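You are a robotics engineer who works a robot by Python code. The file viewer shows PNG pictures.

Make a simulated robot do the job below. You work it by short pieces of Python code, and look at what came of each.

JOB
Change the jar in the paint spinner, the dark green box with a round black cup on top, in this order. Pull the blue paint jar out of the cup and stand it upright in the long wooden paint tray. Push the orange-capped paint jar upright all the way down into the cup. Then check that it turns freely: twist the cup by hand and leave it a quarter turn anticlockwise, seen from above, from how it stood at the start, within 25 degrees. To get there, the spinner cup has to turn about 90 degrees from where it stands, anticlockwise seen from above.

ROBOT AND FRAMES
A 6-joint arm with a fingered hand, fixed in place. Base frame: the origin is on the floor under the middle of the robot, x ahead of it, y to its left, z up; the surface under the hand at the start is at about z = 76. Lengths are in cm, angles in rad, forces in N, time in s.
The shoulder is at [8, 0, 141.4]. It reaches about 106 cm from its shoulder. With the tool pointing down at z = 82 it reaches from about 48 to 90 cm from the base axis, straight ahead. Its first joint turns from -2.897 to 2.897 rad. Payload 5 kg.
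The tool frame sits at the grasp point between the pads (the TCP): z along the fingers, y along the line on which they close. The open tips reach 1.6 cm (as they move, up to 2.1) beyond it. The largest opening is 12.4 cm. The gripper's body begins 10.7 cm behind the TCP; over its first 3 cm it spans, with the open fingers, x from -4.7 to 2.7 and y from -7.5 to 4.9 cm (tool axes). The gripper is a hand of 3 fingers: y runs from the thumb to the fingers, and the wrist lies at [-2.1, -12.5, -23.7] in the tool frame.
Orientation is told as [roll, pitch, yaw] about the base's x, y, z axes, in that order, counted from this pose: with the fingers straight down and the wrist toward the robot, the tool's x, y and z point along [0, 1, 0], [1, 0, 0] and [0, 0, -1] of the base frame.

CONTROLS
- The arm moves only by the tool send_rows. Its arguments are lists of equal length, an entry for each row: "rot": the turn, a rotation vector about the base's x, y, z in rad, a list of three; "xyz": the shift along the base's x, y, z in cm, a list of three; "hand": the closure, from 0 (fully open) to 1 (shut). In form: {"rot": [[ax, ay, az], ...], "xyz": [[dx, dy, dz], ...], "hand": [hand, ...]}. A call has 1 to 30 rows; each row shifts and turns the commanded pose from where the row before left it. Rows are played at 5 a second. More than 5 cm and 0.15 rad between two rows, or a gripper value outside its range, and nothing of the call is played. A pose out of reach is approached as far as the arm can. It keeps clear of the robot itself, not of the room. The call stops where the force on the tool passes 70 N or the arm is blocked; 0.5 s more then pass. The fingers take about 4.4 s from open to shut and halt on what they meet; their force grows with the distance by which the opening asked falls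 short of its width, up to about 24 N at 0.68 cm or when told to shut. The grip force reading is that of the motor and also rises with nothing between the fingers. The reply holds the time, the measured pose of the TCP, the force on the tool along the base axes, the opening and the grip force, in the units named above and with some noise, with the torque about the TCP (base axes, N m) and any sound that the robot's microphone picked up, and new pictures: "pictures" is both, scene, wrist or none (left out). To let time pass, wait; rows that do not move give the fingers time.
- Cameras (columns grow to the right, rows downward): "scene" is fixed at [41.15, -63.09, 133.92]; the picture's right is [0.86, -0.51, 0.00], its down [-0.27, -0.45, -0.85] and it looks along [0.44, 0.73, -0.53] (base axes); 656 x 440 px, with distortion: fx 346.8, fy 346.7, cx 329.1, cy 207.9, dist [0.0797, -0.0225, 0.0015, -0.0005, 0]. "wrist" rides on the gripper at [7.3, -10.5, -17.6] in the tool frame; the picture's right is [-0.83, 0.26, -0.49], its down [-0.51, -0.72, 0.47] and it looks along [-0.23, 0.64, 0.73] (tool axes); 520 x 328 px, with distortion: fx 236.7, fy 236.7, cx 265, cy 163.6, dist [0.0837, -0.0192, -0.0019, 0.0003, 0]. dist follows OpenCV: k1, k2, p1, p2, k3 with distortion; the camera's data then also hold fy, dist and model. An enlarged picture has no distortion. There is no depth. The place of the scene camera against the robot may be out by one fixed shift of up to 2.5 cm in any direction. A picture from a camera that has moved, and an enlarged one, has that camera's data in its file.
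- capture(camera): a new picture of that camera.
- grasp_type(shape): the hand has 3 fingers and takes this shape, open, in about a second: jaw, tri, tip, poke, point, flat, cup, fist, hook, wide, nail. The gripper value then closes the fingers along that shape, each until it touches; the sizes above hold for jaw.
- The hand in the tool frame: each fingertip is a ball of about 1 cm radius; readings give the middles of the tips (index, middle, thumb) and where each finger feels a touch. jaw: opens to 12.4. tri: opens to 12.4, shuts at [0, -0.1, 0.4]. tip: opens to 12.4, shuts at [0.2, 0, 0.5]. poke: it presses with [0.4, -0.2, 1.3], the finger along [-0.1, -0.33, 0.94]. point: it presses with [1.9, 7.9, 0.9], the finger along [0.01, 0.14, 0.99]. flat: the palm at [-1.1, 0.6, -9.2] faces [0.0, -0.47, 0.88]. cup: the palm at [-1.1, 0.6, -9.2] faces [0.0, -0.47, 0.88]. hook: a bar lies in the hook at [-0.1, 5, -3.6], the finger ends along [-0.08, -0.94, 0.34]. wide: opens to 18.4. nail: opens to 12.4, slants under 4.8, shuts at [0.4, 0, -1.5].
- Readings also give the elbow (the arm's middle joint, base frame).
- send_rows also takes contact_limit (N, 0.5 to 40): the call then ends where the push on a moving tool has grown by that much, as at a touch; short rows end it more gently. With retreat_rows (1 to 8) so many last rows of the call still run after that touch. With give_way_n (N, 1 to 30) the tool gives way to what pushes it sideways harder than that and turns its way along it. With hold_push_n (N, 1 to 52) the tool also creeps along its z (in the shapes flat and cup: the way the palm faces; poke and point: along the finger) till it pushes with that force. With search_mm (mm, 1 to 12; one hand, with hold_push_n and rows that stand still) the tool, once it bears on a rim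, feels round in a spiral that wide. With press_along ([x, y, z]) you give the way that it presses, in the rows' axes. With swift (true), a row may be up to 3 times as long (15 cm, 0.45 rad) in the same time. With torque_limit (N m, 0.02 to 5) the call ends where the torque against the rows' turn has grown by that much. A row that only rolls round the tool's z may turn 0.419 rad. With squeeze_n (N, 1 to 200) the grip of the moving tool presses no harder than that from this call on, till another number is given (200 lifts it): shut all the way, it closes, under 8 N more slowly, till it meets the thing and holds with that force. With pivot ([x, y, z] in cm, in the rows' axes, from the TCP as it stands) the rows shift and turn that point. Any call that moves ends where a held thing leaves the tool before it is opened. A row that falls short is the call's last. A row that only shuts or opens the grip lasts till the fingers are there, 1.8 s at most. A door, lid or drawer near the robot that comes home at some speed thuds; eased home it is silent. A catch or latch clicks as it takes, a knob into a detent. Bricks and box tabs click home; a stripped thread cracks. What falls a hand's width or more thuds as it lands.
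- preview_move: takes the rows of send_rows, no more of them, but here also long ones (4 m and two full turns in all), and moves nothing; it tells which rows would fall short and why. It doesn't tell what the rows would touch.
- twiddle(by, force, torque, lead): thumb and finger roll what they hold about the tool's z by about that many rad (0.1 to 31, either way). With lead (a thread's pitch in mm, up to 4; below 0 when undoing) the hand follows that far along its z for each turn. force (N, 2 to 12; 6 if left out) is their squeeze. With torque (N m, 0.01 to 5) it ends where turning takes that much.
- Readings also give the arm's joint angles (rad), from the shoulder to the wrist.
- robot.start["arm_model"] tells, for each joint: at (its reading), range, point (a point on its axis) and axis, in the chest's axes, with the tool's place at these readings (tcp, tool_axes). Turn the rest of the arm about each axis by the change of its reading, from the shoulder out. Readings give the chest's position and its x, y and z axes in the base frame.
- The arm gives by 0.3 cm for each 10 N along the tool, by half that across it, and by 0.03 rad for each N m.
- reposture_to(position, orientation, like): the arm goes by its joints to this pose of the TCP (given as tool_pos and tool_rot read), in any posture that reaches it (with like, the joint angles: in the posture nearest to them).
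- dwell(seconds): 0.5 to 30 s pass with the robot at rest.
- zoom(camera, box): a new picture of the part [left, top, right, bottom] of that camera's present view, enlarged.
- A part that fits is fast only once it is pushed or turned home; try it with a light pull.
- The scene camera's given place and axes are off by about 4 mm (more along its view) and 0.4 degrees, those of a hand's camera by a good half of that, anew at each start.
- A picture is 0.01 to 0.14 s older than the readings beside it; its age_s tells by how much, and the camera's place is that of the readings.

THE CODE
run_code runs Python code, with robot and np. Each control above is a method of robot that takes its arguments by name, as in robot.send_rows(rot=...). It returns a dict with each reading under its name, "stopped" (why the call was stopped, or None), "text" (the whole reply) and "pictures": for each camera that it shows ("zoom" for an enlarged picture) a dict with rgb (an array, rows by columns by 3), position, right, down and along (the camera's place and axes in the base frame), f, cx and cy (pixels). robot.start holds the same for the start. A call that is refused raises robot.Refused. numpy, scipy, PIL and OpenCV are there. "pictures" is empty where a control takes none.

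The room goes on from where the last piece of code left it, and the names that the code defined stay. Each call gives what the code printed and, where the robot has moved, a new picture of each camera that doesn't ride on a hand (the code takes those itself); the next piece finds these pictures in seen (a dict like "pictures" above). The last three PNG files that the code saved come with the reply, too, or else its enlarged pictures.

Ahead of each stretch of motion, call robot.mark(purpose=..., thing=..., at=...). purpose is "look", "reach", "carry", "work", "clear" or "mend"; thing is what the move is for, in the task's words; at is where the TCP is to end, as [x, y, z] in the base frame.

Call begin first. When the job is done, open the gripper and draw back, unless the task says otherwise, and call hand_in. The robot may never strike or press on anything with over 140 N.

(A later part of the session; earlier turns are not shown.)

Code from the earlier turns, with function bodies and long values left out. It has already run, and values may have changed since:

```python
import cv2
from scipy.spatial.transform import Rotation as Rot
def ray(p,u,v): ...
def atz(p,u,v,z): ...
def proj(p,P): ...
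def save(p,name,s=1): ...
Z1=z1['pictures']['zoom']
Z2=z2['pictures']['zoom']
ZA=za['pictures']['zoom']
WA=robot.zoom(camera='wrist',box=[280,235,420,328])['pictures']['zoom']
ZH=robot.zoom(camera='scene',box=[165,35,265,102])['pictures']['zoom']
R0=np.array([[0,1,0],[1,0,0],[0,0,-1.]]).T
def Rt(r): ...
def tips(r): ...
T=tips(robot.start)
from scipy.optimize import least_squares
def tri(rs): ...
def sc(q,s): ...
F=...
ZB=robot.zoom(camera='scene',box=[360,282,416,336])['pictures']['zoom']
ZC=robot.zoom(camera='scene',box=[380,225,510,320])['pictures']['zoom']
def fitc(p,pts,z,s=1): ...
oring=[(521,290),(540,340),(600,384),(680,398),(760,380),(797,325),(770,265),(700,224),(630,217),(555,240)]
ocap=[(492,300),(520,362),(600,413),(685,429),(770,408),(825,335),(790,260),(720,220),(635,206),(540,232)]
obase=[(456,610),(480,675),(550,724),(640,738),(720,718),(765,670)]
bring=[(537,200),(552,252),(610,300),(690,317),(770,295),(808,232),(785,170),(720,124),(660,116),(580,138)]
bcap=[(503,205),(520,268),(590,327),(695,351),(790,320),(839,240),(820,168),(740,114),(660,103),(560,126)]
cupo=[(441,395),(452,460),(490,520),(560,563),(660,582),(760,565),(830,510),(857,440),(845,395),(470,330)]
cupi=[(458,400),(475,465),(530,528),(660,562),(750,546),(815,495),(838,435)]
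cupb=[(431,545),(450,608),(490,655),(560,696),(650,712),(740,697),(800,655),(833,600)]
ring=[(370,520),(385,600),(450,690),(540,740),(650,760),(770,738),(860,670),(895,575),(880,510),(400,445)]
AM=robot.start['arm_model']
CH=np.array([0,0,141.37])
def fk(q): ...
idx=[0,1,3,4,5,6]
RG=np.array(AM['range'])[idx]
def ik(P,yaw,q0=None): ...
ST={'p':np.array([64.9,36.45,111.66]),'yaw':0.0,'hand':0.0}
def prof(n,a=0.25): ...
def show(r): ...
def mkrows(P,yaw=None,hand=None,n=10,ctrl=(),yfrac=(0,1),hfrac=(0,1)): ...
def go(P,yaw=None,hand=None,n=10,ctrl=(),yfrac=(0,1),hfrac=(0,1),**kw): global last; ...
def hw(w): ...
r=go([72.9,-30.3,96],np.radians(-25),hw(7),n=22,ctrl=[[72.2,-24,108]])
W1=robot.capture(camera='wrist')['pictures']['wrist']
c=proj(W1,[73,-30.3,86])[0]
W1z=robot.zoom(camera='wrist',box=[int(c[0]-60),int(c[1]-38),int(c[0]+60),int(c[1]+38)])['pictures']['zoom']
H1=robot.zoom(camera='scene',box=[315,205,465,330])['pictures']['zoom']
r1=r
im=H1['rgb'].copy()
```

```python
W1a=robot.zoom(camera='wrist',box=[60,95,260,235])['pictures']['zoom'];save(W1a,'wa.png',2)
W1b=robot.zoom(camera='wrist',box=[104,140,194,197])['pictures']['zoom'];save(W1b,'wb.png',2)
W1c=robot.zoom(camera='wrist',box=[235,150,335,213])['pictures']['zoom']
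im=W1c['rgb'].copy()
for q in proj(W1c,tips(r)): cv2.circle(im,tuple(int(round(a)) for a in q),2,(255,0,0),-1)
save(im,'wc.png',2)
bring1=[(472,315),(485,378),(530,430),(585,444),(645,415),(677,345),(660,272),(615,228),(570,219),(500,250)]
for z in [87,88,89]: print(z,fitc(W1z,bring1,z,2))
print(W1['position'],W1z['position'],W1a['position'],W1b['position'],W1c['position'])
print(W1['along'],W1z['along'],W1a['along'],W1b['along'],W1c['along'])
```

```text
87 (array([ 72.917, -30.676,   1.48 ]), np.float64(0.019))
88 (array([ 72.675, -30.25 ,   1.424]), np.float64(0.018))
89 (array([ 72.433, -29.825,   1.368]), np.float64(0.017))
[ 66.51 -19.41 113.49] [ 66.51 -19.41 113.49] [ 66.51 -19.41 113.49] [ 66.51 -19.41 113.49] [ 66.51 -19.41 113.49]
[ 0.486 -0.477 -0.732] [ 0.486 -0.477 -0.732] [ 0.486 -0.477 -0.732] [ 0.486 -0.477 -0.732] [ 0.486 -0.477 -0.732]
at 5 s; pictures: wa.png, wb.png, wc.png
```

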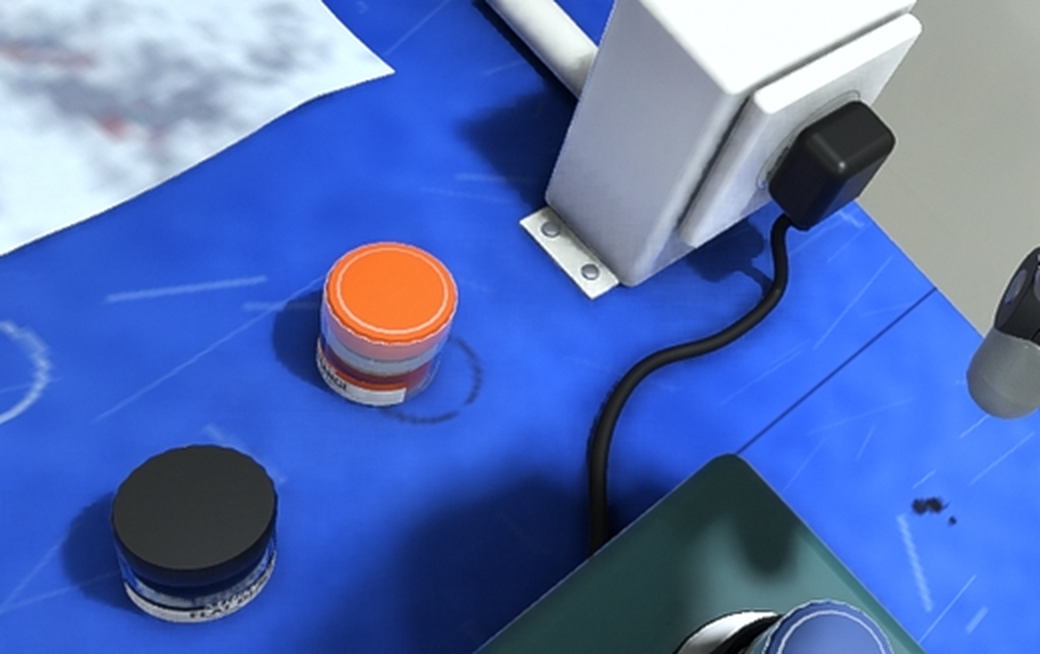

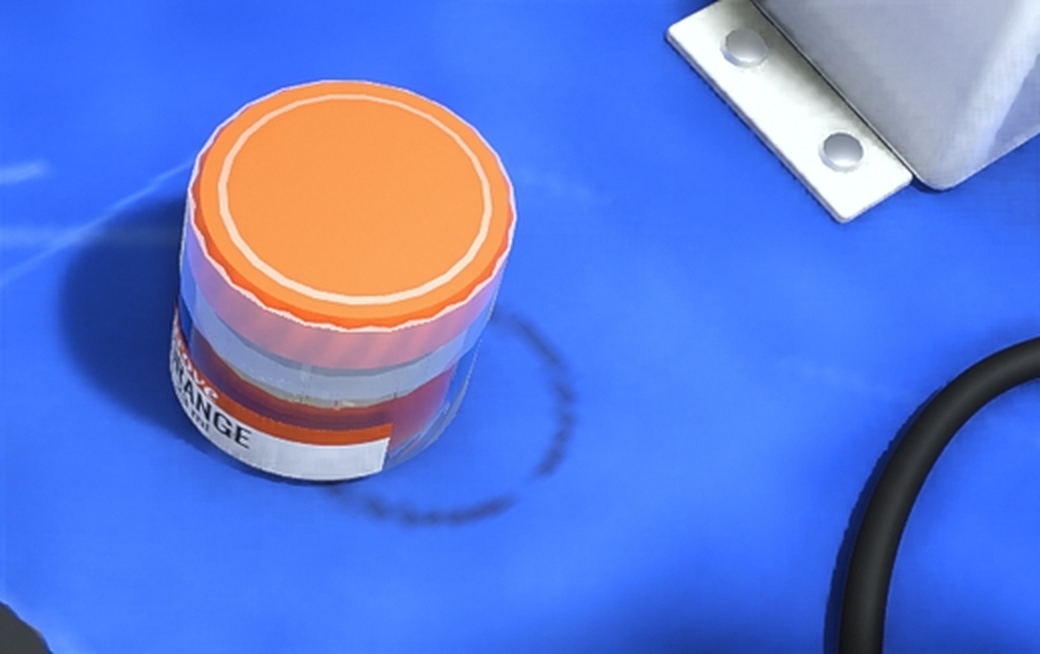

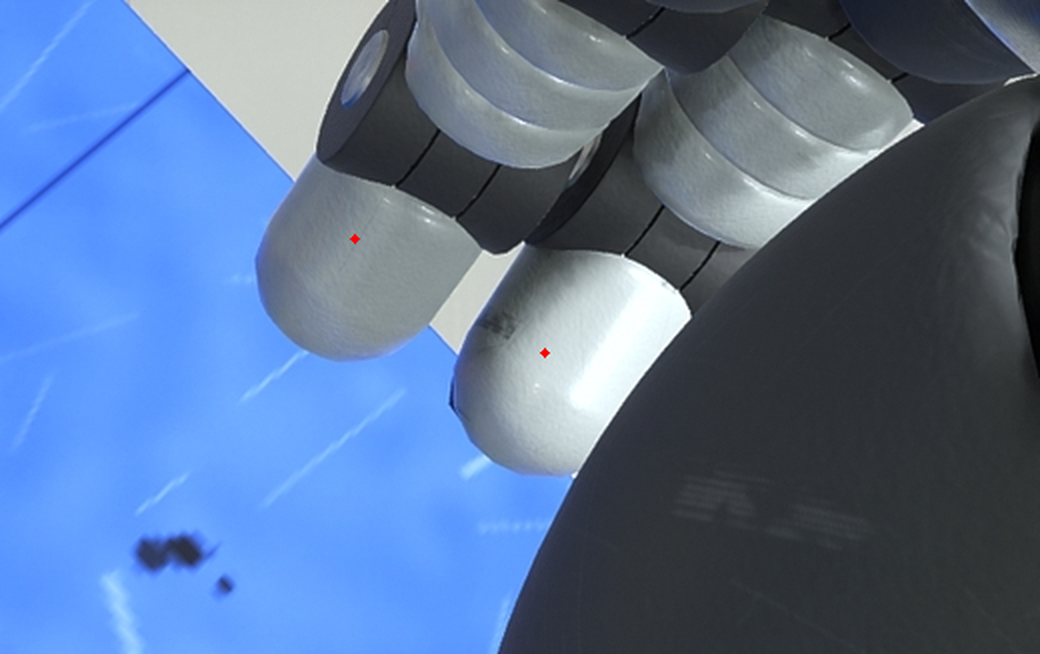

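```python
oring1=[(222,190),(240,248),(300,290),(360,300),(440,282),(488,210),(470,152),(410,110),(340,97),(260,122)]
def cc(p,pts,z,s):
    x,_=fitc(p,pts,z,s);return tuple(proj(p,[x[0],x[1],z])[0])
F['orange']=[(WA,sc((619,235),1.5)),(ZA,cc(ZA,oring,80.8,2)),(W1b,cc(W1b,oring1,80.8,2))]
F['blue']=[(ZB,cc(ZB,bring,88,2)),(W1z,cc(W1z,bring1,88,2))]
F['black'].append((W1a,sc((195,507),2)))
F['pap2'].append((W1a,sc((395,72),2)))
F['scr1']=[(W1b,sc((745,48),2)),(ZC,sc((414,412),1.5)),(WA,sc((605,171),1.5))]
F['scr2']=[(W1b,sc((843,151),2)),(ZC,sc((414,460),1.5)),(WA,sc((624,206),1.5))]
F['t_b3']=[(W1z,sc((797,49),2)),(Z1,(566,335))]
F['t_w3'].append((W1,sc((6,434),2)))
known=[(W1c,sc((346,270),2),tips(r1)[0]),(W1c,sc((541,387),2),tips(r1)[1]),
       (H1,sc((853,369),2),tips(r1)[0]),(H1,sc((886,437),2),tips(r1)[1]),(H1,sc((491,418),2),tips(r1)[2]),
       (ZH,sc((757,503),1.5),T[1]),(ZH,sc((211,549),1.5),T[2])]
def corr(p,x):
    q=dict(p);A=np.array([p['right'],p['down'],p['along']]).T
    e=x[:6] if abs(p['position'][1]+63.09)<.01 else x[6:12]
    A2=A@Rot.from_rotvec(e[3:]).as_matrix()
    q['position']=p['position']+A@e[:3];q['right'],q['down'],q['along']=A2.T
    return q
def ba():
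    names=list(F)
    x0=np.r_[np.zeros(12),76.1,np.concatenate([tri([ray(p,*q) for p,q in F[k]])[0] for k in names])]
    def res(x):
        o=[x[:3]/1.0,x[3:6]/.006,x[6:9]/.22,x[9:12]/.004,[(x[12]-76)/.5]]
        for i,k in enumerate(names):
            P=x[13+3*i:16+3*i]
            for p,q in F[k]:
                o.append((proj(corr(p,x),P)[0]-q)/p['f']/(.0012 if p['f']>400 else .004))
            if k[:2]=='t_': o.append([(P[2]-x[12])/.02])
        for p,q,P in known: o.append((proj(corr(p,x),P)[0]-q)/p['f']*np.linalg.norm(P-p['position'])/.12)
        return np.concatenate(o)
    s=least_squares(res,x0,loss='soft_l1')
    print(s.x[:13],s.cost,len(s.fun))
    return s.x,{k:s.x[13+3*i:16+3*i] for i,k in enumerate(names)}
X,PT=ba()
for k in PT: print(k,PT[k])
C=lambda p:corr(p,X)
zb=PT['blue'][2];zo=PT['orange'][2]
print(fitc(C(ZB),bring,zb,2),fitc(C(W1z),bring1,zb,2),fitc(C(ZA),oring,zo,2),fitc(C(W1b),oring1,zo,2))
print('cap',fitc(C(ZB),bcap,zb-.1,2),fitc(C(ZA),ocap,zo-.1,2),'base',fitc(C(ZA),obase,X[12],2))
for z in [84.4,84.7,85]: print(z,'cup',fitc(C(ZB),cupo,z,2),fitc(C(ZB),cupi,z,2))
for z in [82.3,82.6,82.9]: print(z,'cupb',fitc(C(ZB),cupb,z,2),fitc(C(ZB),ring,z,2))
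print('tray',[atz(C(Z2),*q,X[12]) for q in [(58,228),(537,298)]])
for h in [77.5,78]: print([atz(C(Z2),*q,h) for q in [(56,208),(537,277),(560,222),(100,160)]])
print('green',atz(C(Z2),294,162,zo+.5),'white',atz(C(Z2),122,138,zo+.5))
```

```text
[-0.047  0.396  0.235  0.002  0.001  0.003  0.068 -0.111  0.011  0.008
  0.    -0.004 76.137] 8.11409949079724 110
orange [ 85.732 -19.697  80.829]
black [ 78.618 -16.225  80.698]
spr1 [73.45 -0.95 76.46]
spr2 [66.247  8.658 76.415]
pap1 [83.306 -6.431 76.298]
pap2 [ 97.819 -18.419  76.302]
t_red [94.09  21.788 76.138]
t_w1 [80.876 27.219 76.137]
t_b1 [69.435 33.673 76.137]
t_b2 [68.993 31.909 76.138]
t_w2 [70.527 37.555 76.137]
t_w3 [78.278 -8.754 76.136]
blue [ 72.991 -30.368  88.038]
scr1 [ 91.962 -24.495  76.498]
scr2 [ 90.47  -26.05   76.439]
t_b3 [ 82.042 -40.837  76.135]
(array([ 72.974, -30.367,   1.448]), np.float64(0.055)) (array([ 72.994, -30.37 ,   1.432]), np.float64(0.02)) (array([ 85.766, -19.704,   1.462]), np.float64(0.034)) (array([ 85.738, -19.695,   1.436]), np.float64(0.02))
cap (array([ 72.971, -30.377,   1.799]), np.float64(0.074)) (array([ 85.761, -19.728,   1.769]), np.float64(0.051)) base (array([ 85.739, -19.656,   1.698]), np.float64(0.023))
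84.4 cup (array([ 73.271, -30.023,   2.267]), np.float64(0.065)) (array([ 73.313, -29.944,   2.074]), np.float64(0.075))
84.7 cup (array([ 73.075, -30.225,   2.253]), np.float64(0.064)) (array([ 73.116, -30.147,   2.061]), np.float64(0.075))
85 cup (array([ 72.878, -30.427,   2.239]), np.float64(0.064)) (array([ 72.919, -30.349,   2.048]), np.float64(0.074))
82.3 cupb (array([ 73.291, -30.002,   2.246]), np.float64(0.031)) (array([ 73.308, -29.982,   2.912]), np.float64(0.06))
82.6 cupb (array([ 73.102, -30.196,   2.233]), np.float64(0.031)) (array([ 73.119, -30.176,   2.895]), np.float64(0.06))
82.9 cupb (array([ 72.913, -30.39 ,   2.219]), np.float64(0.031)) (array([ 72.93 , -30.37 ,   2.878]), np.float64(0.06))
tray [array([59.517, 21.248, 76.137]), array([80.811,  0.209, 76.137])]
[array([59.637, 21.367, 77.5  ]), array([80.896,  0.363, 77.5  ]), array([84.955,  4.296, 77.5  ]), array([63.71 , 25.193, 77.5  ])]
[array([59.471, 20.613, 78.   ]), array([80.541, -0.204, 78.   ]), array([84.563,  3.694, 78.   ]), array([63.508, 24.405, 78.   ])]
green [71.873 13.012 81.329] white [64.117 20.842 81.329]
at 5 s; pictures: none, as the robot has not moved
```

```python
def tcp_for(xy,z,yaw,off=(-0.3,0.08)):
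    R=Rot.from_euler('z',yaw).as_matrix()@R0
    p=np.array([xy[0],xy[1],z])-R@np.array([off[0],off[1],0]);return p
CUP=np.array([72.99,-30.37]);OR=np.array([85.74,-19.70])
ST['p']=ST['p']+np.array([0.08,-0.04,0])
P=tcp_for(CUP,87.4,ST['yaw']);print(P)
robot.mark(purpose='reach',thing='blue paint jar',at=P.round(2).tolist())
r=go(P,hand=hw(5.2),n=7)
if not r['stopped'] and np.linalg.norm(np.array(r['tool_pos'])-P)<.35:
    r=robot.send_rows(rot=[[0,0,0]]*3,xyz=[[0,0,0]]*3,hand=[1]*3,squeeze_n=20);ST['hand']=1;show(r)
rg=r
def pics(box=[360,282,416,336]):
    global Wn,Sn
    Wn=robot.zoom(camera='wrist',box=[195,170,325,252])['pictures']['zoom'];save(Wn,'wz.png',2)
    Sn=robot.zoom(camera='scene',box=box)['pictures']['zoom'];save(Sn,'sz.png',2)
pics()
```

```text
[ 73.044 -30.064  87.4  ]
{'stopped': None, 'time': 6.8, 'tool_pos': [73.02, -29.88, 87.55], 'tool_rot': [0.001, 0.001, -0.428], 'force': [0.2, 0.0, 0.1], 'ft_torque': [-0.03, -0.02, 0.01], 'gripper_width': 5.16, 'gripper_force': 0.1, 'shape': 'jaw', 'fingertips': [[0.8, 3.53, 0.44], [-1.49, 3.54, 0.42], [-0.03, -3.6, 0.22]], 'joint angles': [0.468, 0.475, 0.0, 1.339, 0.024, -1.168, -0.038], "joints allow a turn about the tool's z of": [1.745, -1.396]}
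{'stopped': None, 'time': 8.8, 'tool_pos': [73.01, -29.89, 87.53], 'tool_rot': [-0.001, 0.001, -0.428], 'force': [0.6, 0.6, 0.8], 'mean force': [0.2, -0.05, 0.09], 'ft_torque': [0.01, 0.01, 0.01], 'gripper_width': 2.52, 'gripper_force': 14.0, 'shape': 'jaw', 'fingertips': [[0.84, 1.89, 0.46], [-1.6, 2.15, 0.43], [0.01, -2.54, 0.28]], 'touch': [[0.68, 1.34, 0.48], [-1.24, 1.57, 0.52], [0.01, -1.63, 0.24]], 'joint angles': [0.468, 0.475, 0.0, 1.339, 0.024, -1.166, -0.038], "joints allow a turn about the tool's z of": [1.745, -1.396]}
at 9 s; pictures: scene, wz.png, sz.png
```

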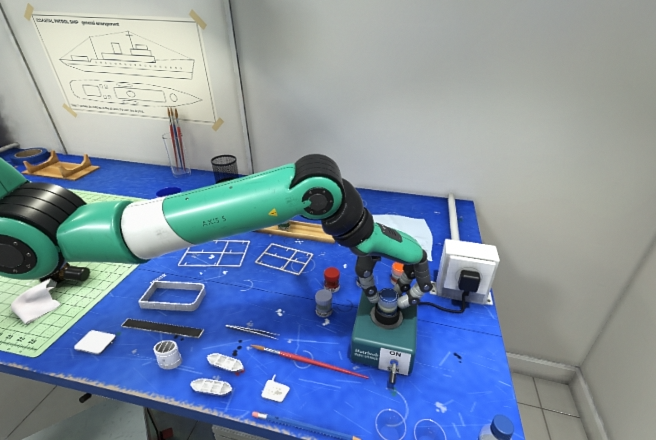

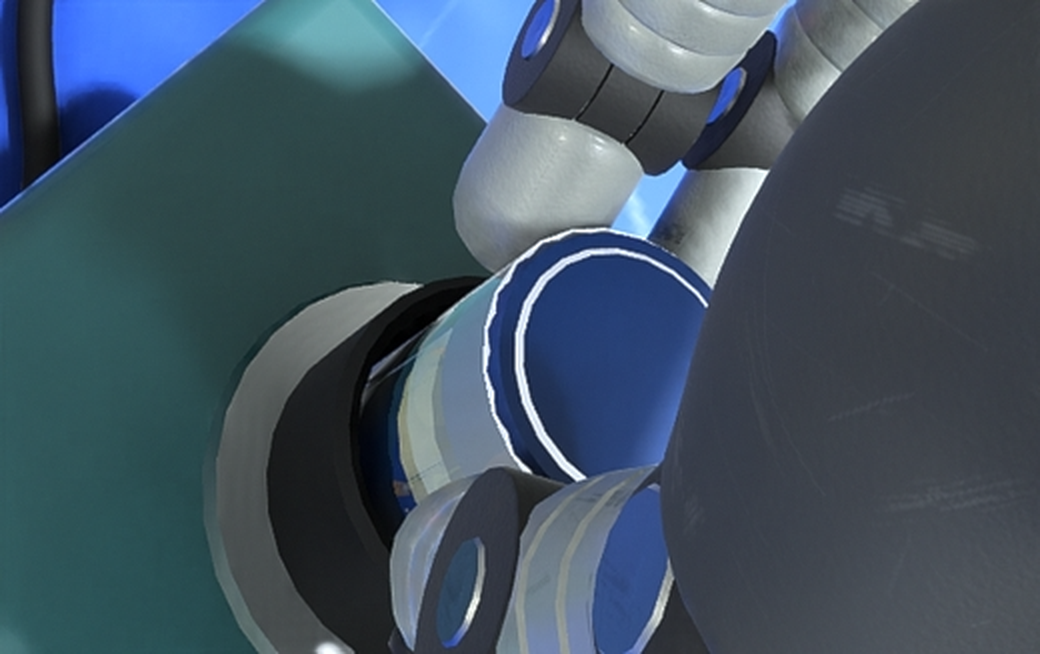

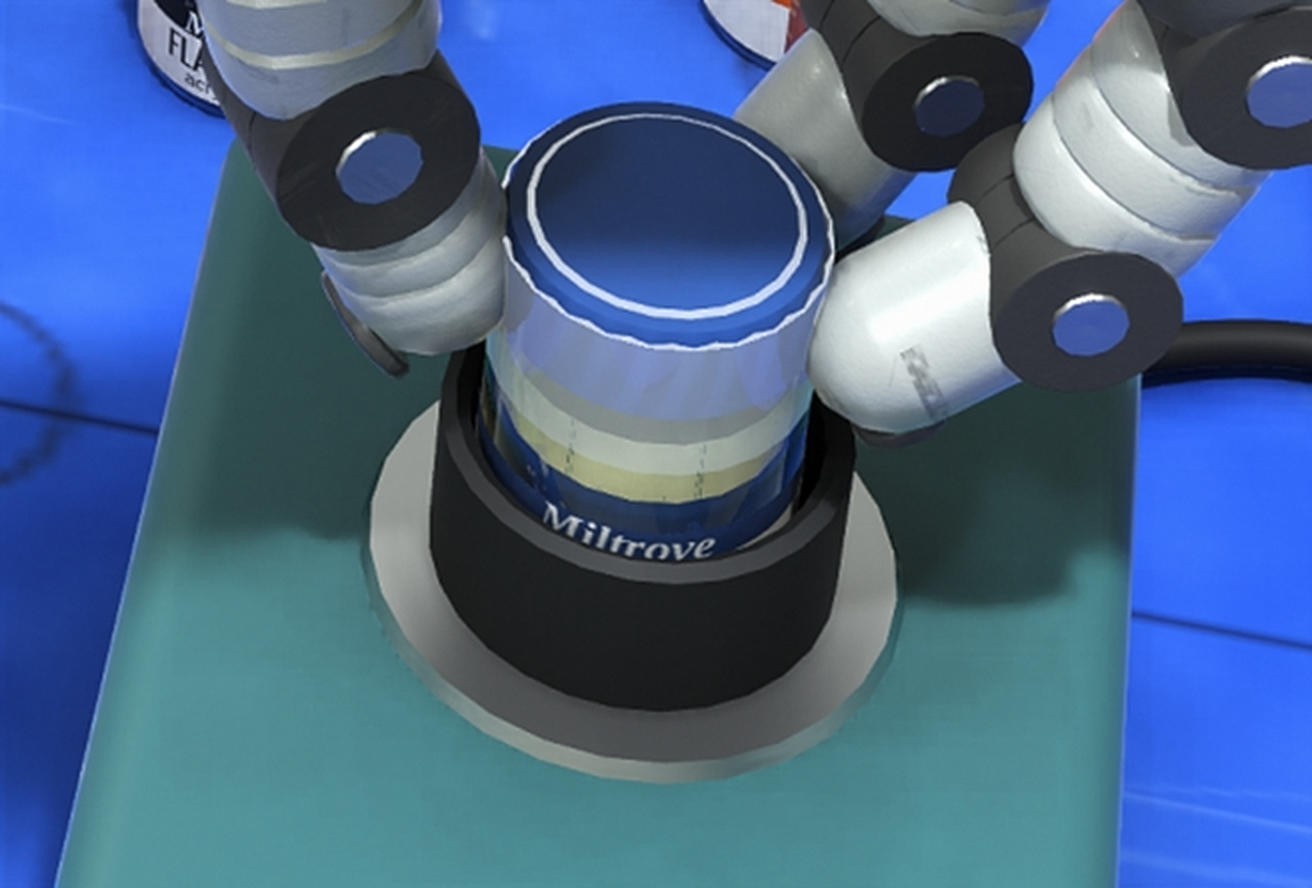

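```python
def circ3(t):
    t=np.array(t)[:,:2];s=least_squares(lambda x:np.linalg.norm(t-x[:2],axis=1)-x[2],[0,0,1.7]);return s.x
cb=circ3(rg['touch']);JB=np.array(rg['tool_pos'])+Rt(rg)@np.r_[cb[:2],0];print(cb,JB)
Wg,Sg=Wn,Sn
ST['p']=np.array([73.015,-29.885,87.54]);ST['yaw']=-0.428
robot.mark(purpose='work',thing='blue paint jar',at=[73.0,-29.9,91.3])
r=go(ST['p']+[0,0,3.8],n=9)
pics([355,265,425,335])
```

```text
[-0.45   0.034  1.727] [ 72.854 -30.314  87.53 ]
{'stopped': None, 'time': 11.0, 'tool_pos': [72.93, -29.86, 91.26], 'tool_rot': [0.001, 0.001, -0.43], 'force': [0.7, 0.0, -0.3], 'ft_torque': [0.06, 0.0, 0.0], 'gripper_width': 2.55, 'gripper_force': 20.3, 'shape': 'jaw', 'fingertips': [[0.79, 1.91, 0.5], [-1.6, 2.15, 0.43], [0.01, -2.54, 0.28]], 'touch': [[0.53, 1.36, 0.54], [-1.12, 1.6, 0.42], [0.09, -1.71, 0.3]], 'joint angles': [0.469, 0.492, 0.0, 1.414, 0.024, -1.26, -0.038], "joints allow a turn about the tool's z of": [1.745, -1.396]}
at 11 s; pictures: scene, wz.png, sz.png
```

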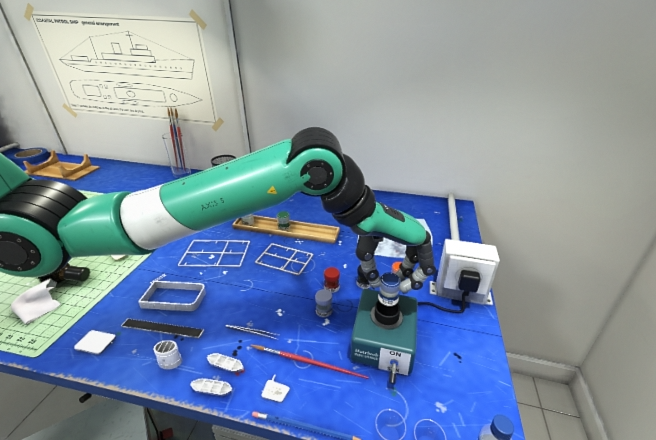

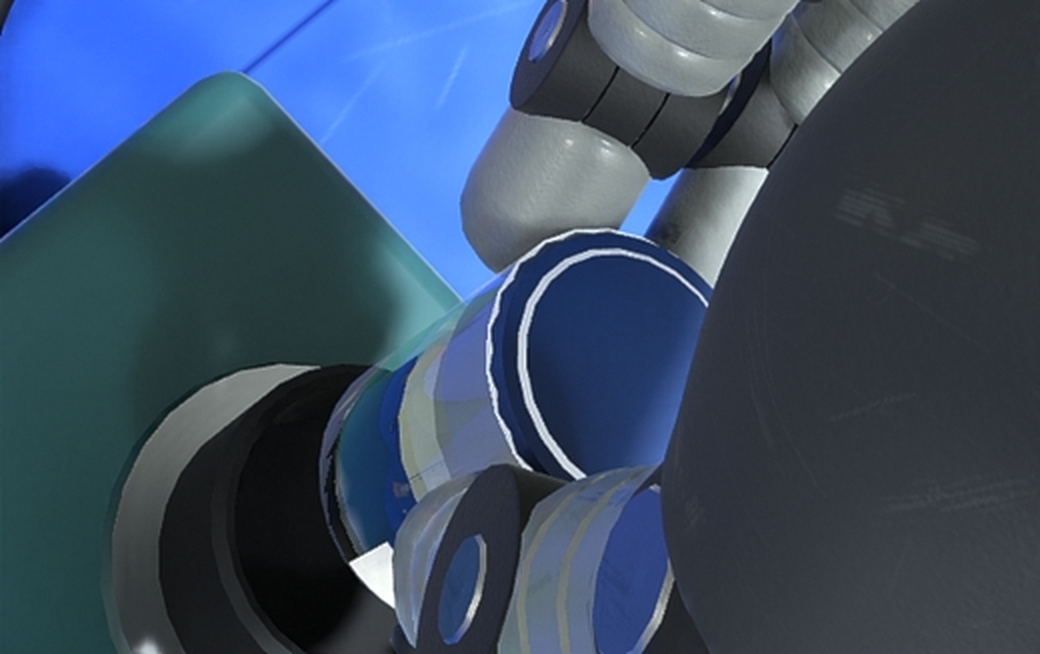

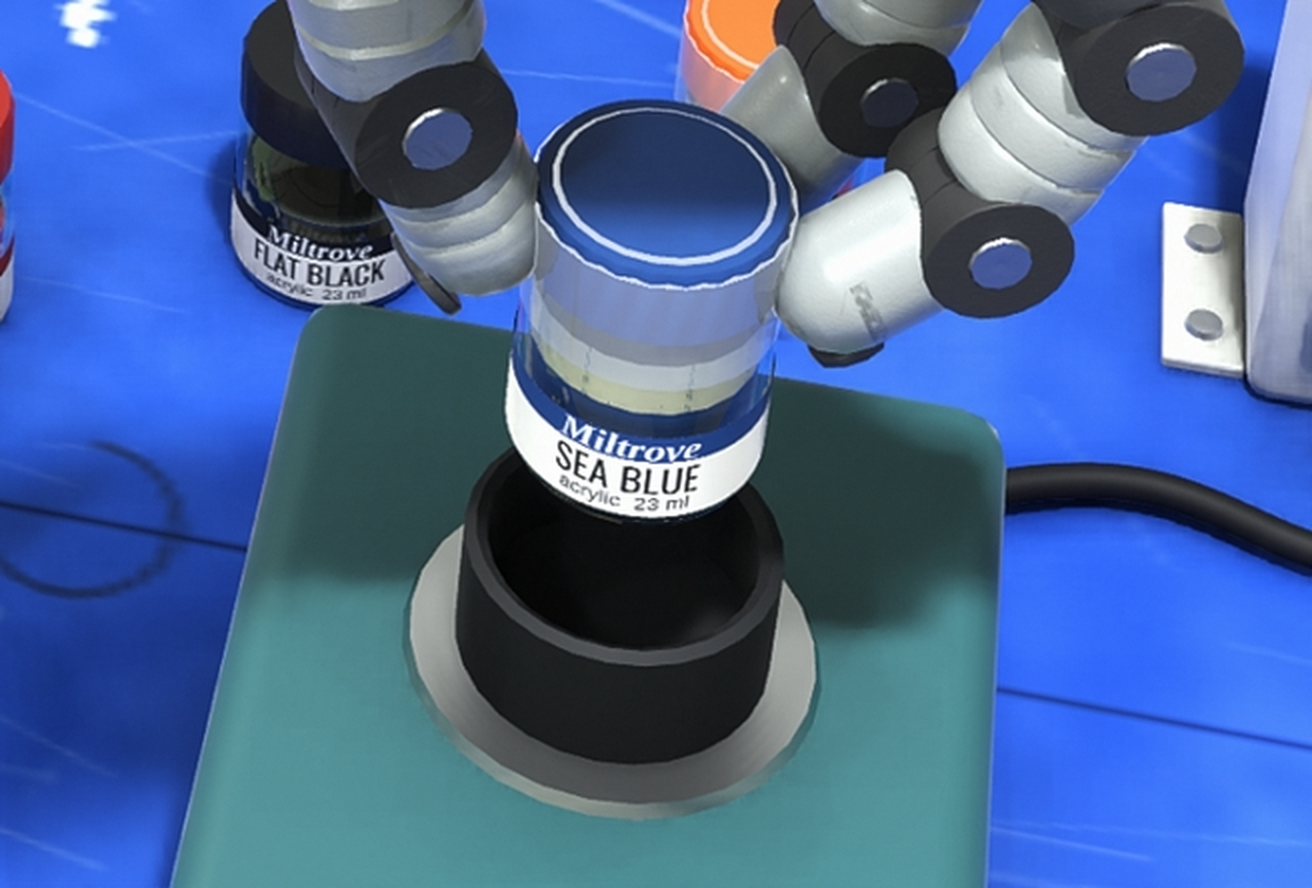

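```python
Wb,Sb,rb=Wn,Sn,r
TR=np.array([78.3,6.68]);yw=np.radians(-15)
P=tcp_for(TR,83.2,yw,(-0.45,0.03))
robot.mark(purpose='carry',thing='blue paint jar',at=[round(P[0],1),round(P[1],1),80.8])
r=go(P,yw,n=15,ctrl=[[P[0],P[1],93]])
pics([290,195,360,250])
ZE=robot.zoom(camera='scene',box=[360,282,416,336])['pictures']['zoom']
save((255*(ZE['rgb']/255.)**.55).astype(np.uint8),'ze.png',2)
```

```text
{'stopped': None, 'time': 14.5, 'tool_pos': [78.46, 6.98, 82.93], 'tool_rot': [0.004, -0.002, -0.269], 'force': [0.8, 0.0, 1.0], 'ft_torque': [-0.03, 0.01, 0.0], 'gripper_width': 2.48, 'gripper_force': 13.7, 'shape': 'jaw', 'fingertips': [[0.95, 1.9, 0.49], [-1.6, 2.15, 0.43], [0.01, -2.54, 0.28]], 'touch': [[0.57, 1.35, 0.48], [-1.23, 1.66, 0.5], [0.0, -1.78, 0.3]], 'joint angles': [-0.14, 0.442, 0.0, 1.267, -0.267, -1.117, 0.452], "joints allow a turn about the tool's z of": [1.222, -1.571]}
at 14 s; pictures: scene, wz.png, sz.png, ze.png
```

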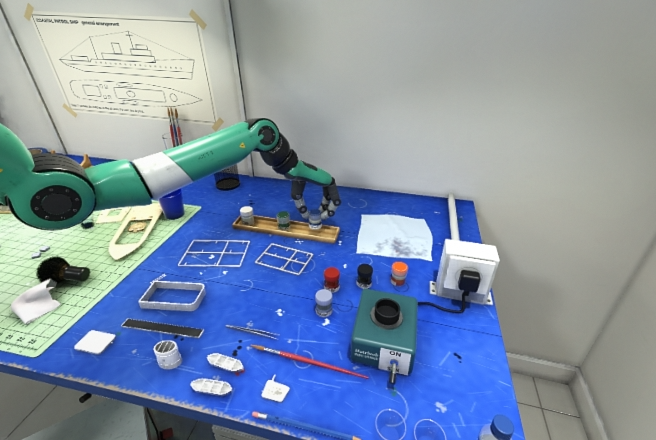

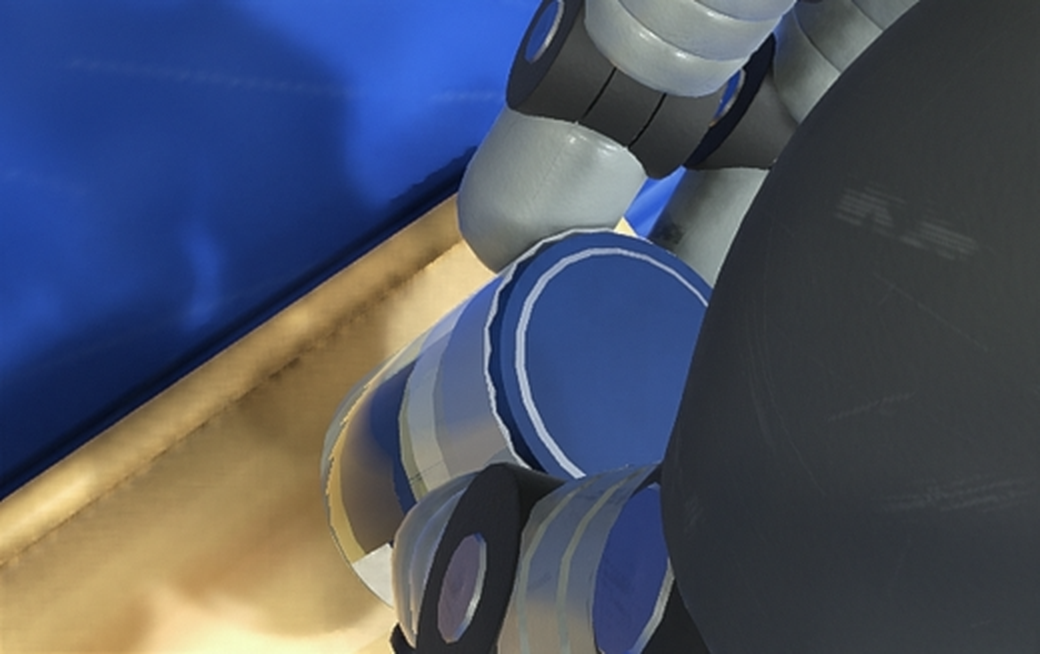

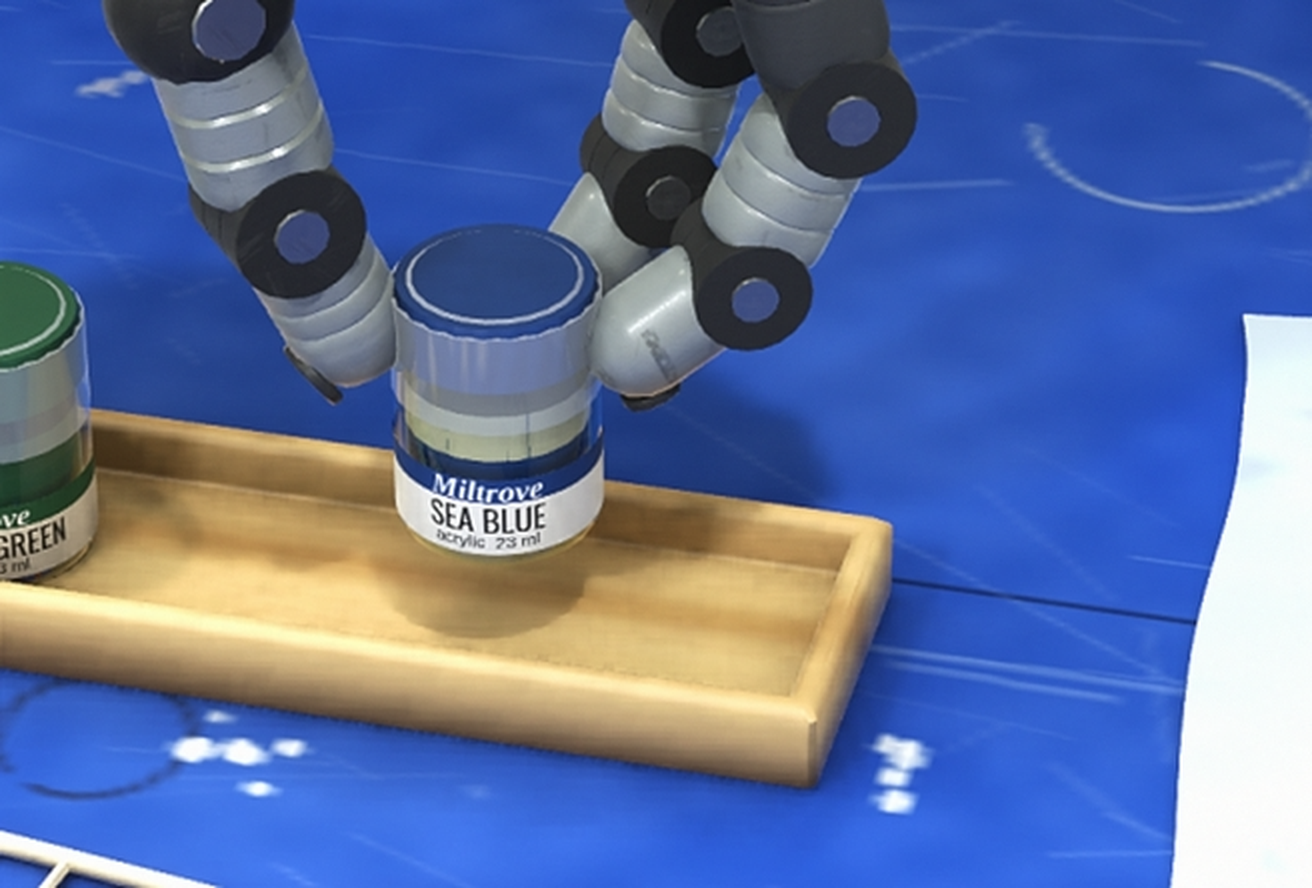

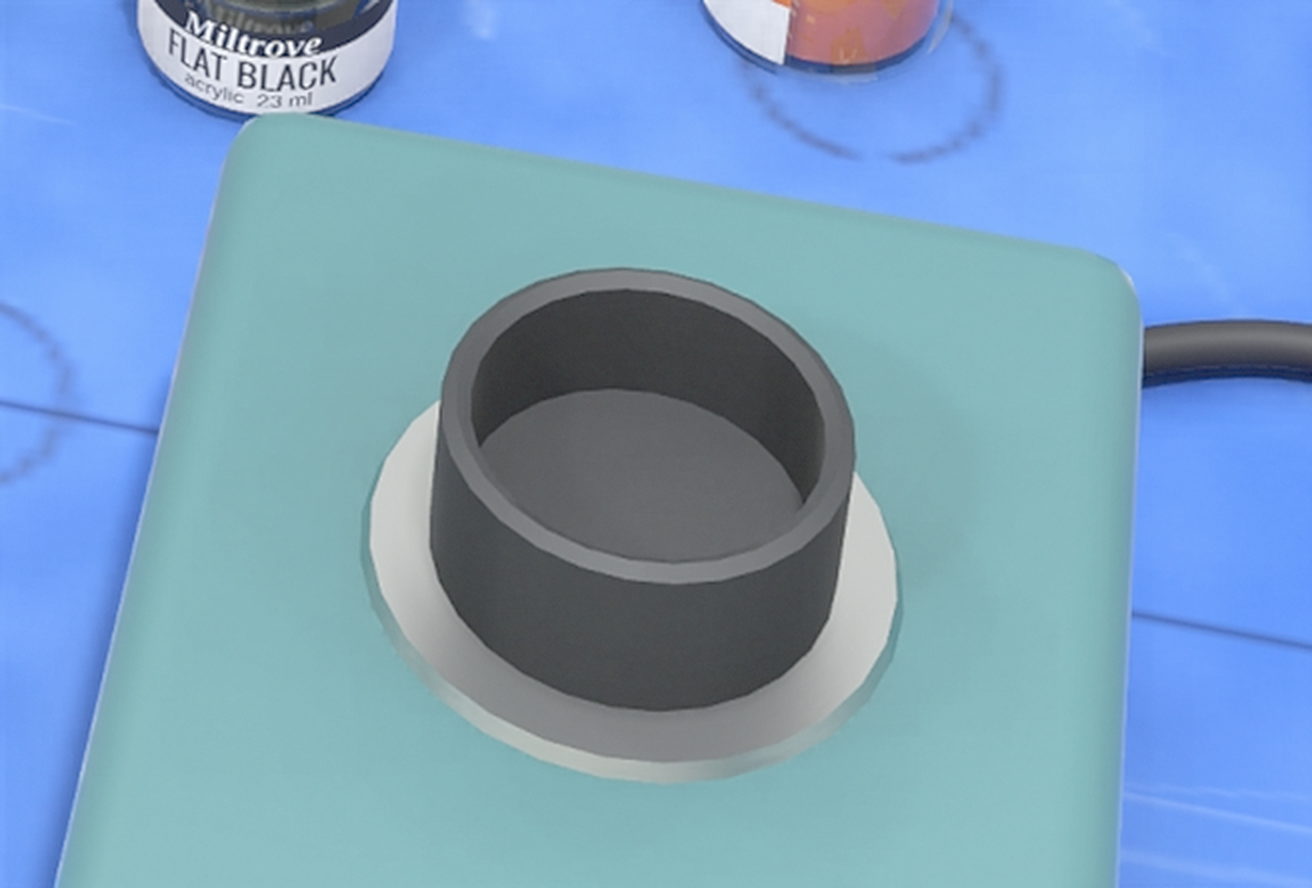

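```python
J=np.array(r['tool_pos'])+Rt(r)@np.array([-0.45,0.03,0]);print(J)
print(fitc(C(Sn),[(409,275),(430,305),(497,322),(560,308),(586,277),(565,245),(497,231),(435,243)],J[2]+.5,2))
nrm=np.array([0.7018,0.7124])
for nm,p,q,z in [('back floor edge S',Sn,(700,552),76.63),('back floor edge S',Sn,(250,492),76.63),('back outer top S',Sn,(700,494),77.6),('front inner top S',Sn,(500,647),77.6),('front outer bottom',Sn,(500,738),76.14),('back floor edge W',Wn,(200,420),76.63),('back outer top W',Wn,(200,368),77.55)]:
    Q=atz(C(p),*sc(q,2),z);print(nm,Q,((Q-J)[:2]@nrm).round(2))
cupo2=cupo+[(530,287),(620,268),(720,283),(800,335)]
cupi2=[(472,390),(490,335),(550,298),(620,288),(710,303),(780,350),(820,410),(820,460)]
cupf=[(482,440),(545,400),(620,390),(700,405),(770,450),(803,498)]
print(fitc(C(ZE),cupo2,84.85,2),fitc(C(ZE),cupi2,84.7,2),[fitc(C(ZE),cupf,z,2) for z in (83.1,83.34)])
```

```text
[78.369  6.538 82.928]
(array([78.564,  6.685,  1.457]), np.float64(0.053))
back floor edge S [82.271  6.358 76.63 ] 2.61
back floor edge S [76.343 12.124 76.63 ] 2.56
back outer top S [82.473  6.689 77.6  ] 2.99
front inner top S [77.258  4.536 77.6  ] -2.21
front outer bottom [76.936  4.026 76.14 ] -2.8
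back floor edge W [79.433  9.023 76.63 ] 2.52
back outer top W [79.772  9.418 77.55 ] 3.04
(array([ 72.992, -30.32 ,   2.254]), np.float64(0.072)) (array([ 73.115, -30.169,   1.924]), np.float64(0.042)) [(array([ 73.088, -30.248,   1.969]), np.float64(0.015)), (array([ 72.936, -30.404,   1.96 ]), np.float64(0.015))]
at 14 s; pictures: none, as the robot has not moved
```

```python
ST['p']=np.array([78.46,6.98,82.95]);ST['yaw']=-0.266
r=go([78.5,7.02,80.55],n=8,contact_limit=3)
pics([290,195,360,250])
```

```text
{'stopped': None, 'time': 16.6, 'tool_pos': [78.39, 7.02, 80.94], 'tool_rot': [0.004, -0.003, -0.269], 'force': [1.1, -0.1, 2.9], 'ft_torque': [0.01, -0.01, -0.01], 'gripper_width': 2.38, 'gripper_force': 20.1, 'shape': 'jaw', 'fingertips': [[0.78, 1.86, 0.43], [-1.6, 2.15, 0.43], [0.01, -2.54, 0.28]], 'touch': [[0.56, 1.33, 0.48], [-1.28, 1.57, 0.59], [0.01, -1.65, 0.3]], 'joint angles': [-0.141, 0.442, 0.0, 1.21, -0.278, -1.058, 0.475], "joints allow a turn about the tool's z of": [1.047, -1.571]}
at 17 s; pictures: scene, wz.png, sz.png
```

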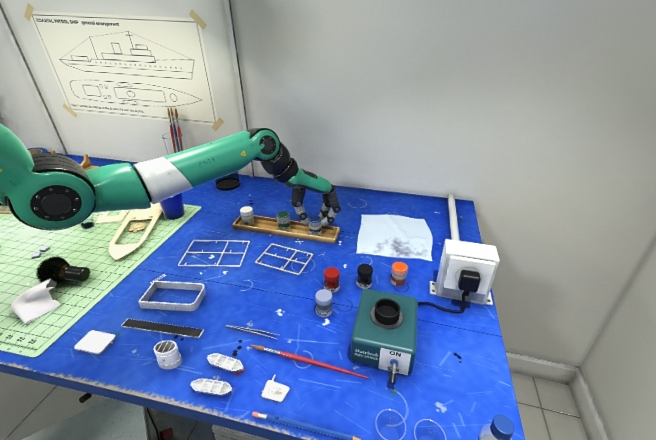

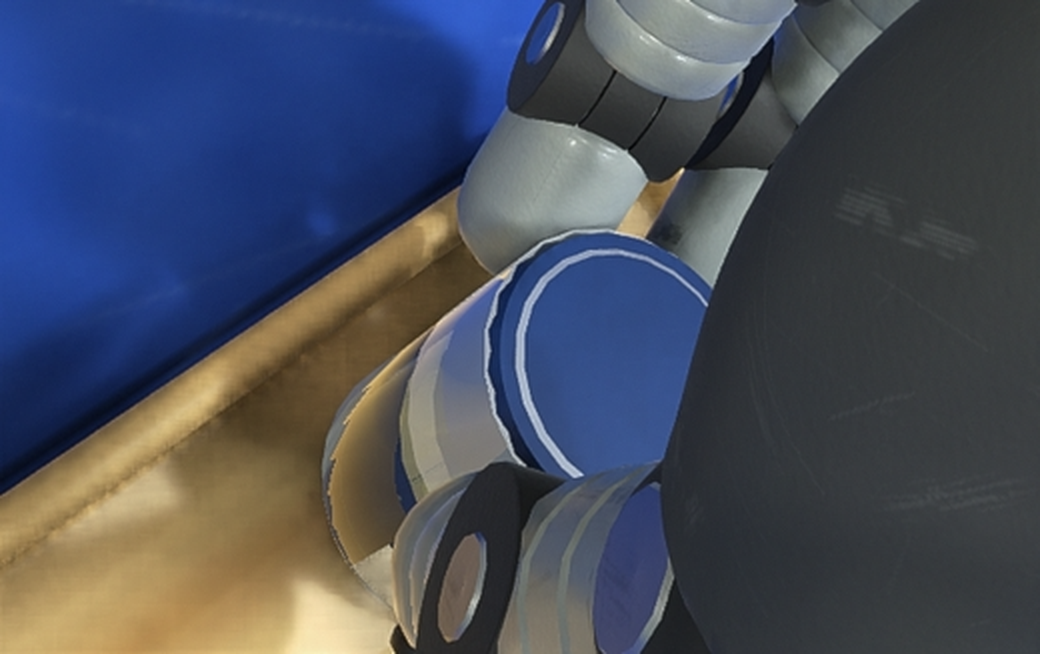

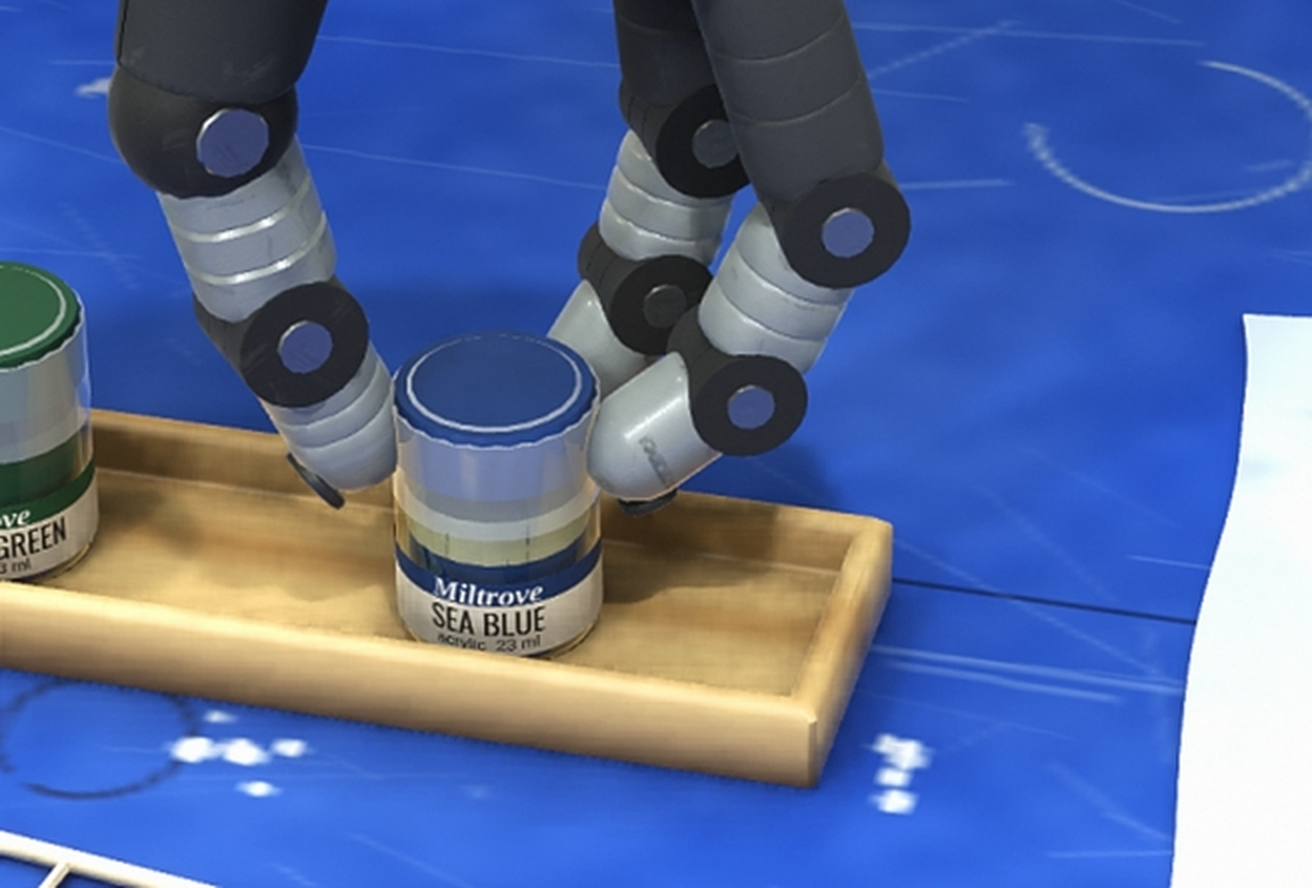

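```python
A1=tri([ray(C(W1a),*sc((730,92),2)),ray(C(ZC),*sc((503,200),1.5))]);A2=tri([ray(C(W1),*sc((373,178),2)),ray(C(ZC),*sc((500,100),1.5))]);print(A1,A2)
def intool(p,q,r,xt):
    o,d=ray(C(p),*sc(q,2));R=Rt(r);o=R.T@(o-np.array(r['tool_pos']));d=R.T@d;return o+d*(xt-o[0])/d[0]
print('open7 PIP',intool(H1,(1047,284),r1,-2.7),intool(H1,(1097,275),r1,-2.7),'DIP',intool(H1,(1023,405),r1,-2.7))
print('grip PIP',intool(Sn,(847,233),r,-2.7),intool(Sn,(908,233),r,-2.7))
a=A1[0][:2];b=A2[0][:2]
for y in [-45,-30,-15,-8,0,5]:
    P=tcp_for(OR,80.3,np.radians(y),(-.45,.03));R=Rot.from_euler('z',np.radians(y)).as_matrix()@R0
    ds=[]
    for k in ([-2.7,7.8,-4],[2,7.3,-4]):
        K=(P+R@np.array(k))[:2];t=np.clip((K-a)@(b-a)/((b-a)@(b-a)),0,1);ds.append(np.linalg.norm(K-a-t*(b-a)))
    print(y,np.array(ds),ik(P,np.radians(y))[:2])
P=tcp_for(OR,80.3,np.radians(-3),(-.45,.03))
print(robot.preview_move(rot=[[0,0,0],[0,0,np.radians(-3)+.269],[0,0,0]],xyz=[[0,0,6],[P[0]-78.4,P[1]-7.02,0],[0,0,-6.7]],hand=[.6]*3)['text'])
```

```text
(array([ 90.071, -27.5  ,  88.287]), [0.05, 0.05]) (array([ 93.374, -24.23 ,  88.541]), [0.06, 0.06])
open7 PIP [-2.7    6.842 -4.571] [-2.7    7.933 -4.719] DIP [-2.7    6.894 -1.185]
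grip PIP [-2.7    5.614 -3.868] [-2.7    6.666 -3.686]
-45 [0.809 1.356] (array([ 0.176,  0.877,  0.   ,  0.418, -0.498, -0.806,  0.869]), np.float64(0.0))
-30 [0.502 3.019] (array([ 0.222,  0.796,  0.   ,  0.577, -0.261, -0.766,  0.434]), np.float64(0.0))
-15 [0.746 5.015] (array([ 0.27 ,  0.793,  0.   ,  0.582,  0.008, -0.729, -0.013]), np.float64(0.0))
-8 [1.247 5.945] (array([ 0.293,  0.814,  0.   ,  0.541,  0.139, -0.72 , -0.228]), np.float64(0.0))
0 [2.284 6.99 ] (array([ 0.317,  0.864,  0.   ,  0.443,  0.293, -0.707, -0.481]), np.float64(0.0))
5 [2.981 7.629] (array([ 0.331,  0.933,  0.   ,  0.304,  0.402, -0.674, -0.662]), np.float64(0.0))
every row is in reach
fingertips at the last pose, as now bent (base frame): [[87.7, -18.6, 79.4], [87.9, -21.0, 79.4], [83.2, -19.1, 79.6]]
at 17 s; pictures: scene
```

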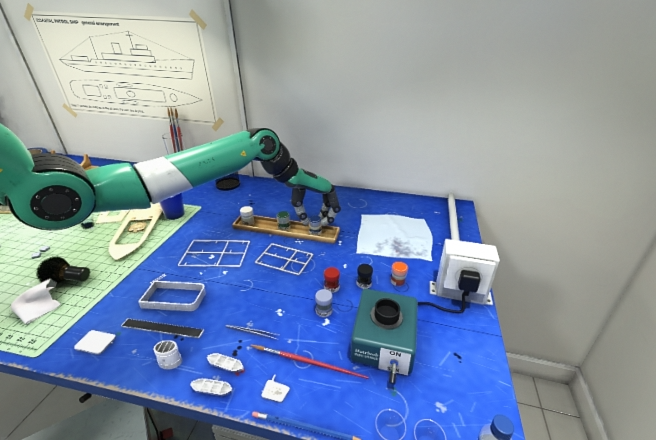

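```python
ST['p']=np.array([78.42,7.02,80.8]);ST['yaw']=-0.268
robot.mark(purpose='clear',thing='blue paint jar',at=[78.4,7.0,84])
r=robot.send_rows(rot=[[0,0,0]],xyz=[[0,0,0]],hand=[hw(5.0)]);ST['hand']=hw(5.0);show(r)
assert r['gripper_width']>4.3
yw=np.radians(-3);P=tcp_for(OR,83.8,yw,(-.45,.03))
robot.mark(purpose='reach',thing='orange-capped paint jar',at=[round(P[0],1),round(P[1],1),80.3])
r=go(P,yw,n=14,ctrl=[ST['p']+[0,0,7],ST['p']+[0,-1,8],P+[-.5,3,5]])
print(P)
pics([360,225,450,300])
save(robot.zoom(camera='scene',box=[270,195,350,250])['pictures']['zoom'],'t.png')
```

```text
{'stopped': None, 'time': 17.9, 'tool_pos': [78.39, 7.17, 80.63], 'tool_rot': [0.004, -0.002, -0.269], 'force': [-0.2, -0.1, 0.8], 'mean force': [0.26, -0.23, 1.09], 'ft_torque': [0.02, -0.04, 0.02], 'gripper_width': 4.83, 'gripper_force': 0.1, 'shape': 'jaw', 'fingertips': [[0.88, 3.49, 0.5], [-1.61, 3.55, 0.48], [0.01, -3.61, 0.43]], 'joint angles': [-0.143, 0.442, 0.0, 1.204, -0.278, -1.056, 0.476], "joints allow a turn about the tool's z of": [1.047, -1.571]}
{'stopped': None, 'time': 21.1, 'tool_pos': [85.73, -19.35, 83.74], 'tool_rot': [0.003, 0.004, -0.056], 'force': [-0.4, -0.2, -0.2], 'ft_torque': [-0.02, -0.02, 0.02], 'gripper_width': 4.81, 'gripper_force': 0.0, 'shape': 'jaw', 'fingertips': [[0.88, 3.49, 0.5], [-1.61, 3.55, 0.48], [0.01, -3.61, 0.43]], 'joint angles': [0.309, 0.785, 0.0, 0.691, 0.202, -0.862, -0.335], "joints allow a turn about the tool's z of": [1.047, -0.349]}
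[ 85.734 -19.249  83.8  ]
at 21 s; pictures: scene, wz.png, sz.png, t.png
```

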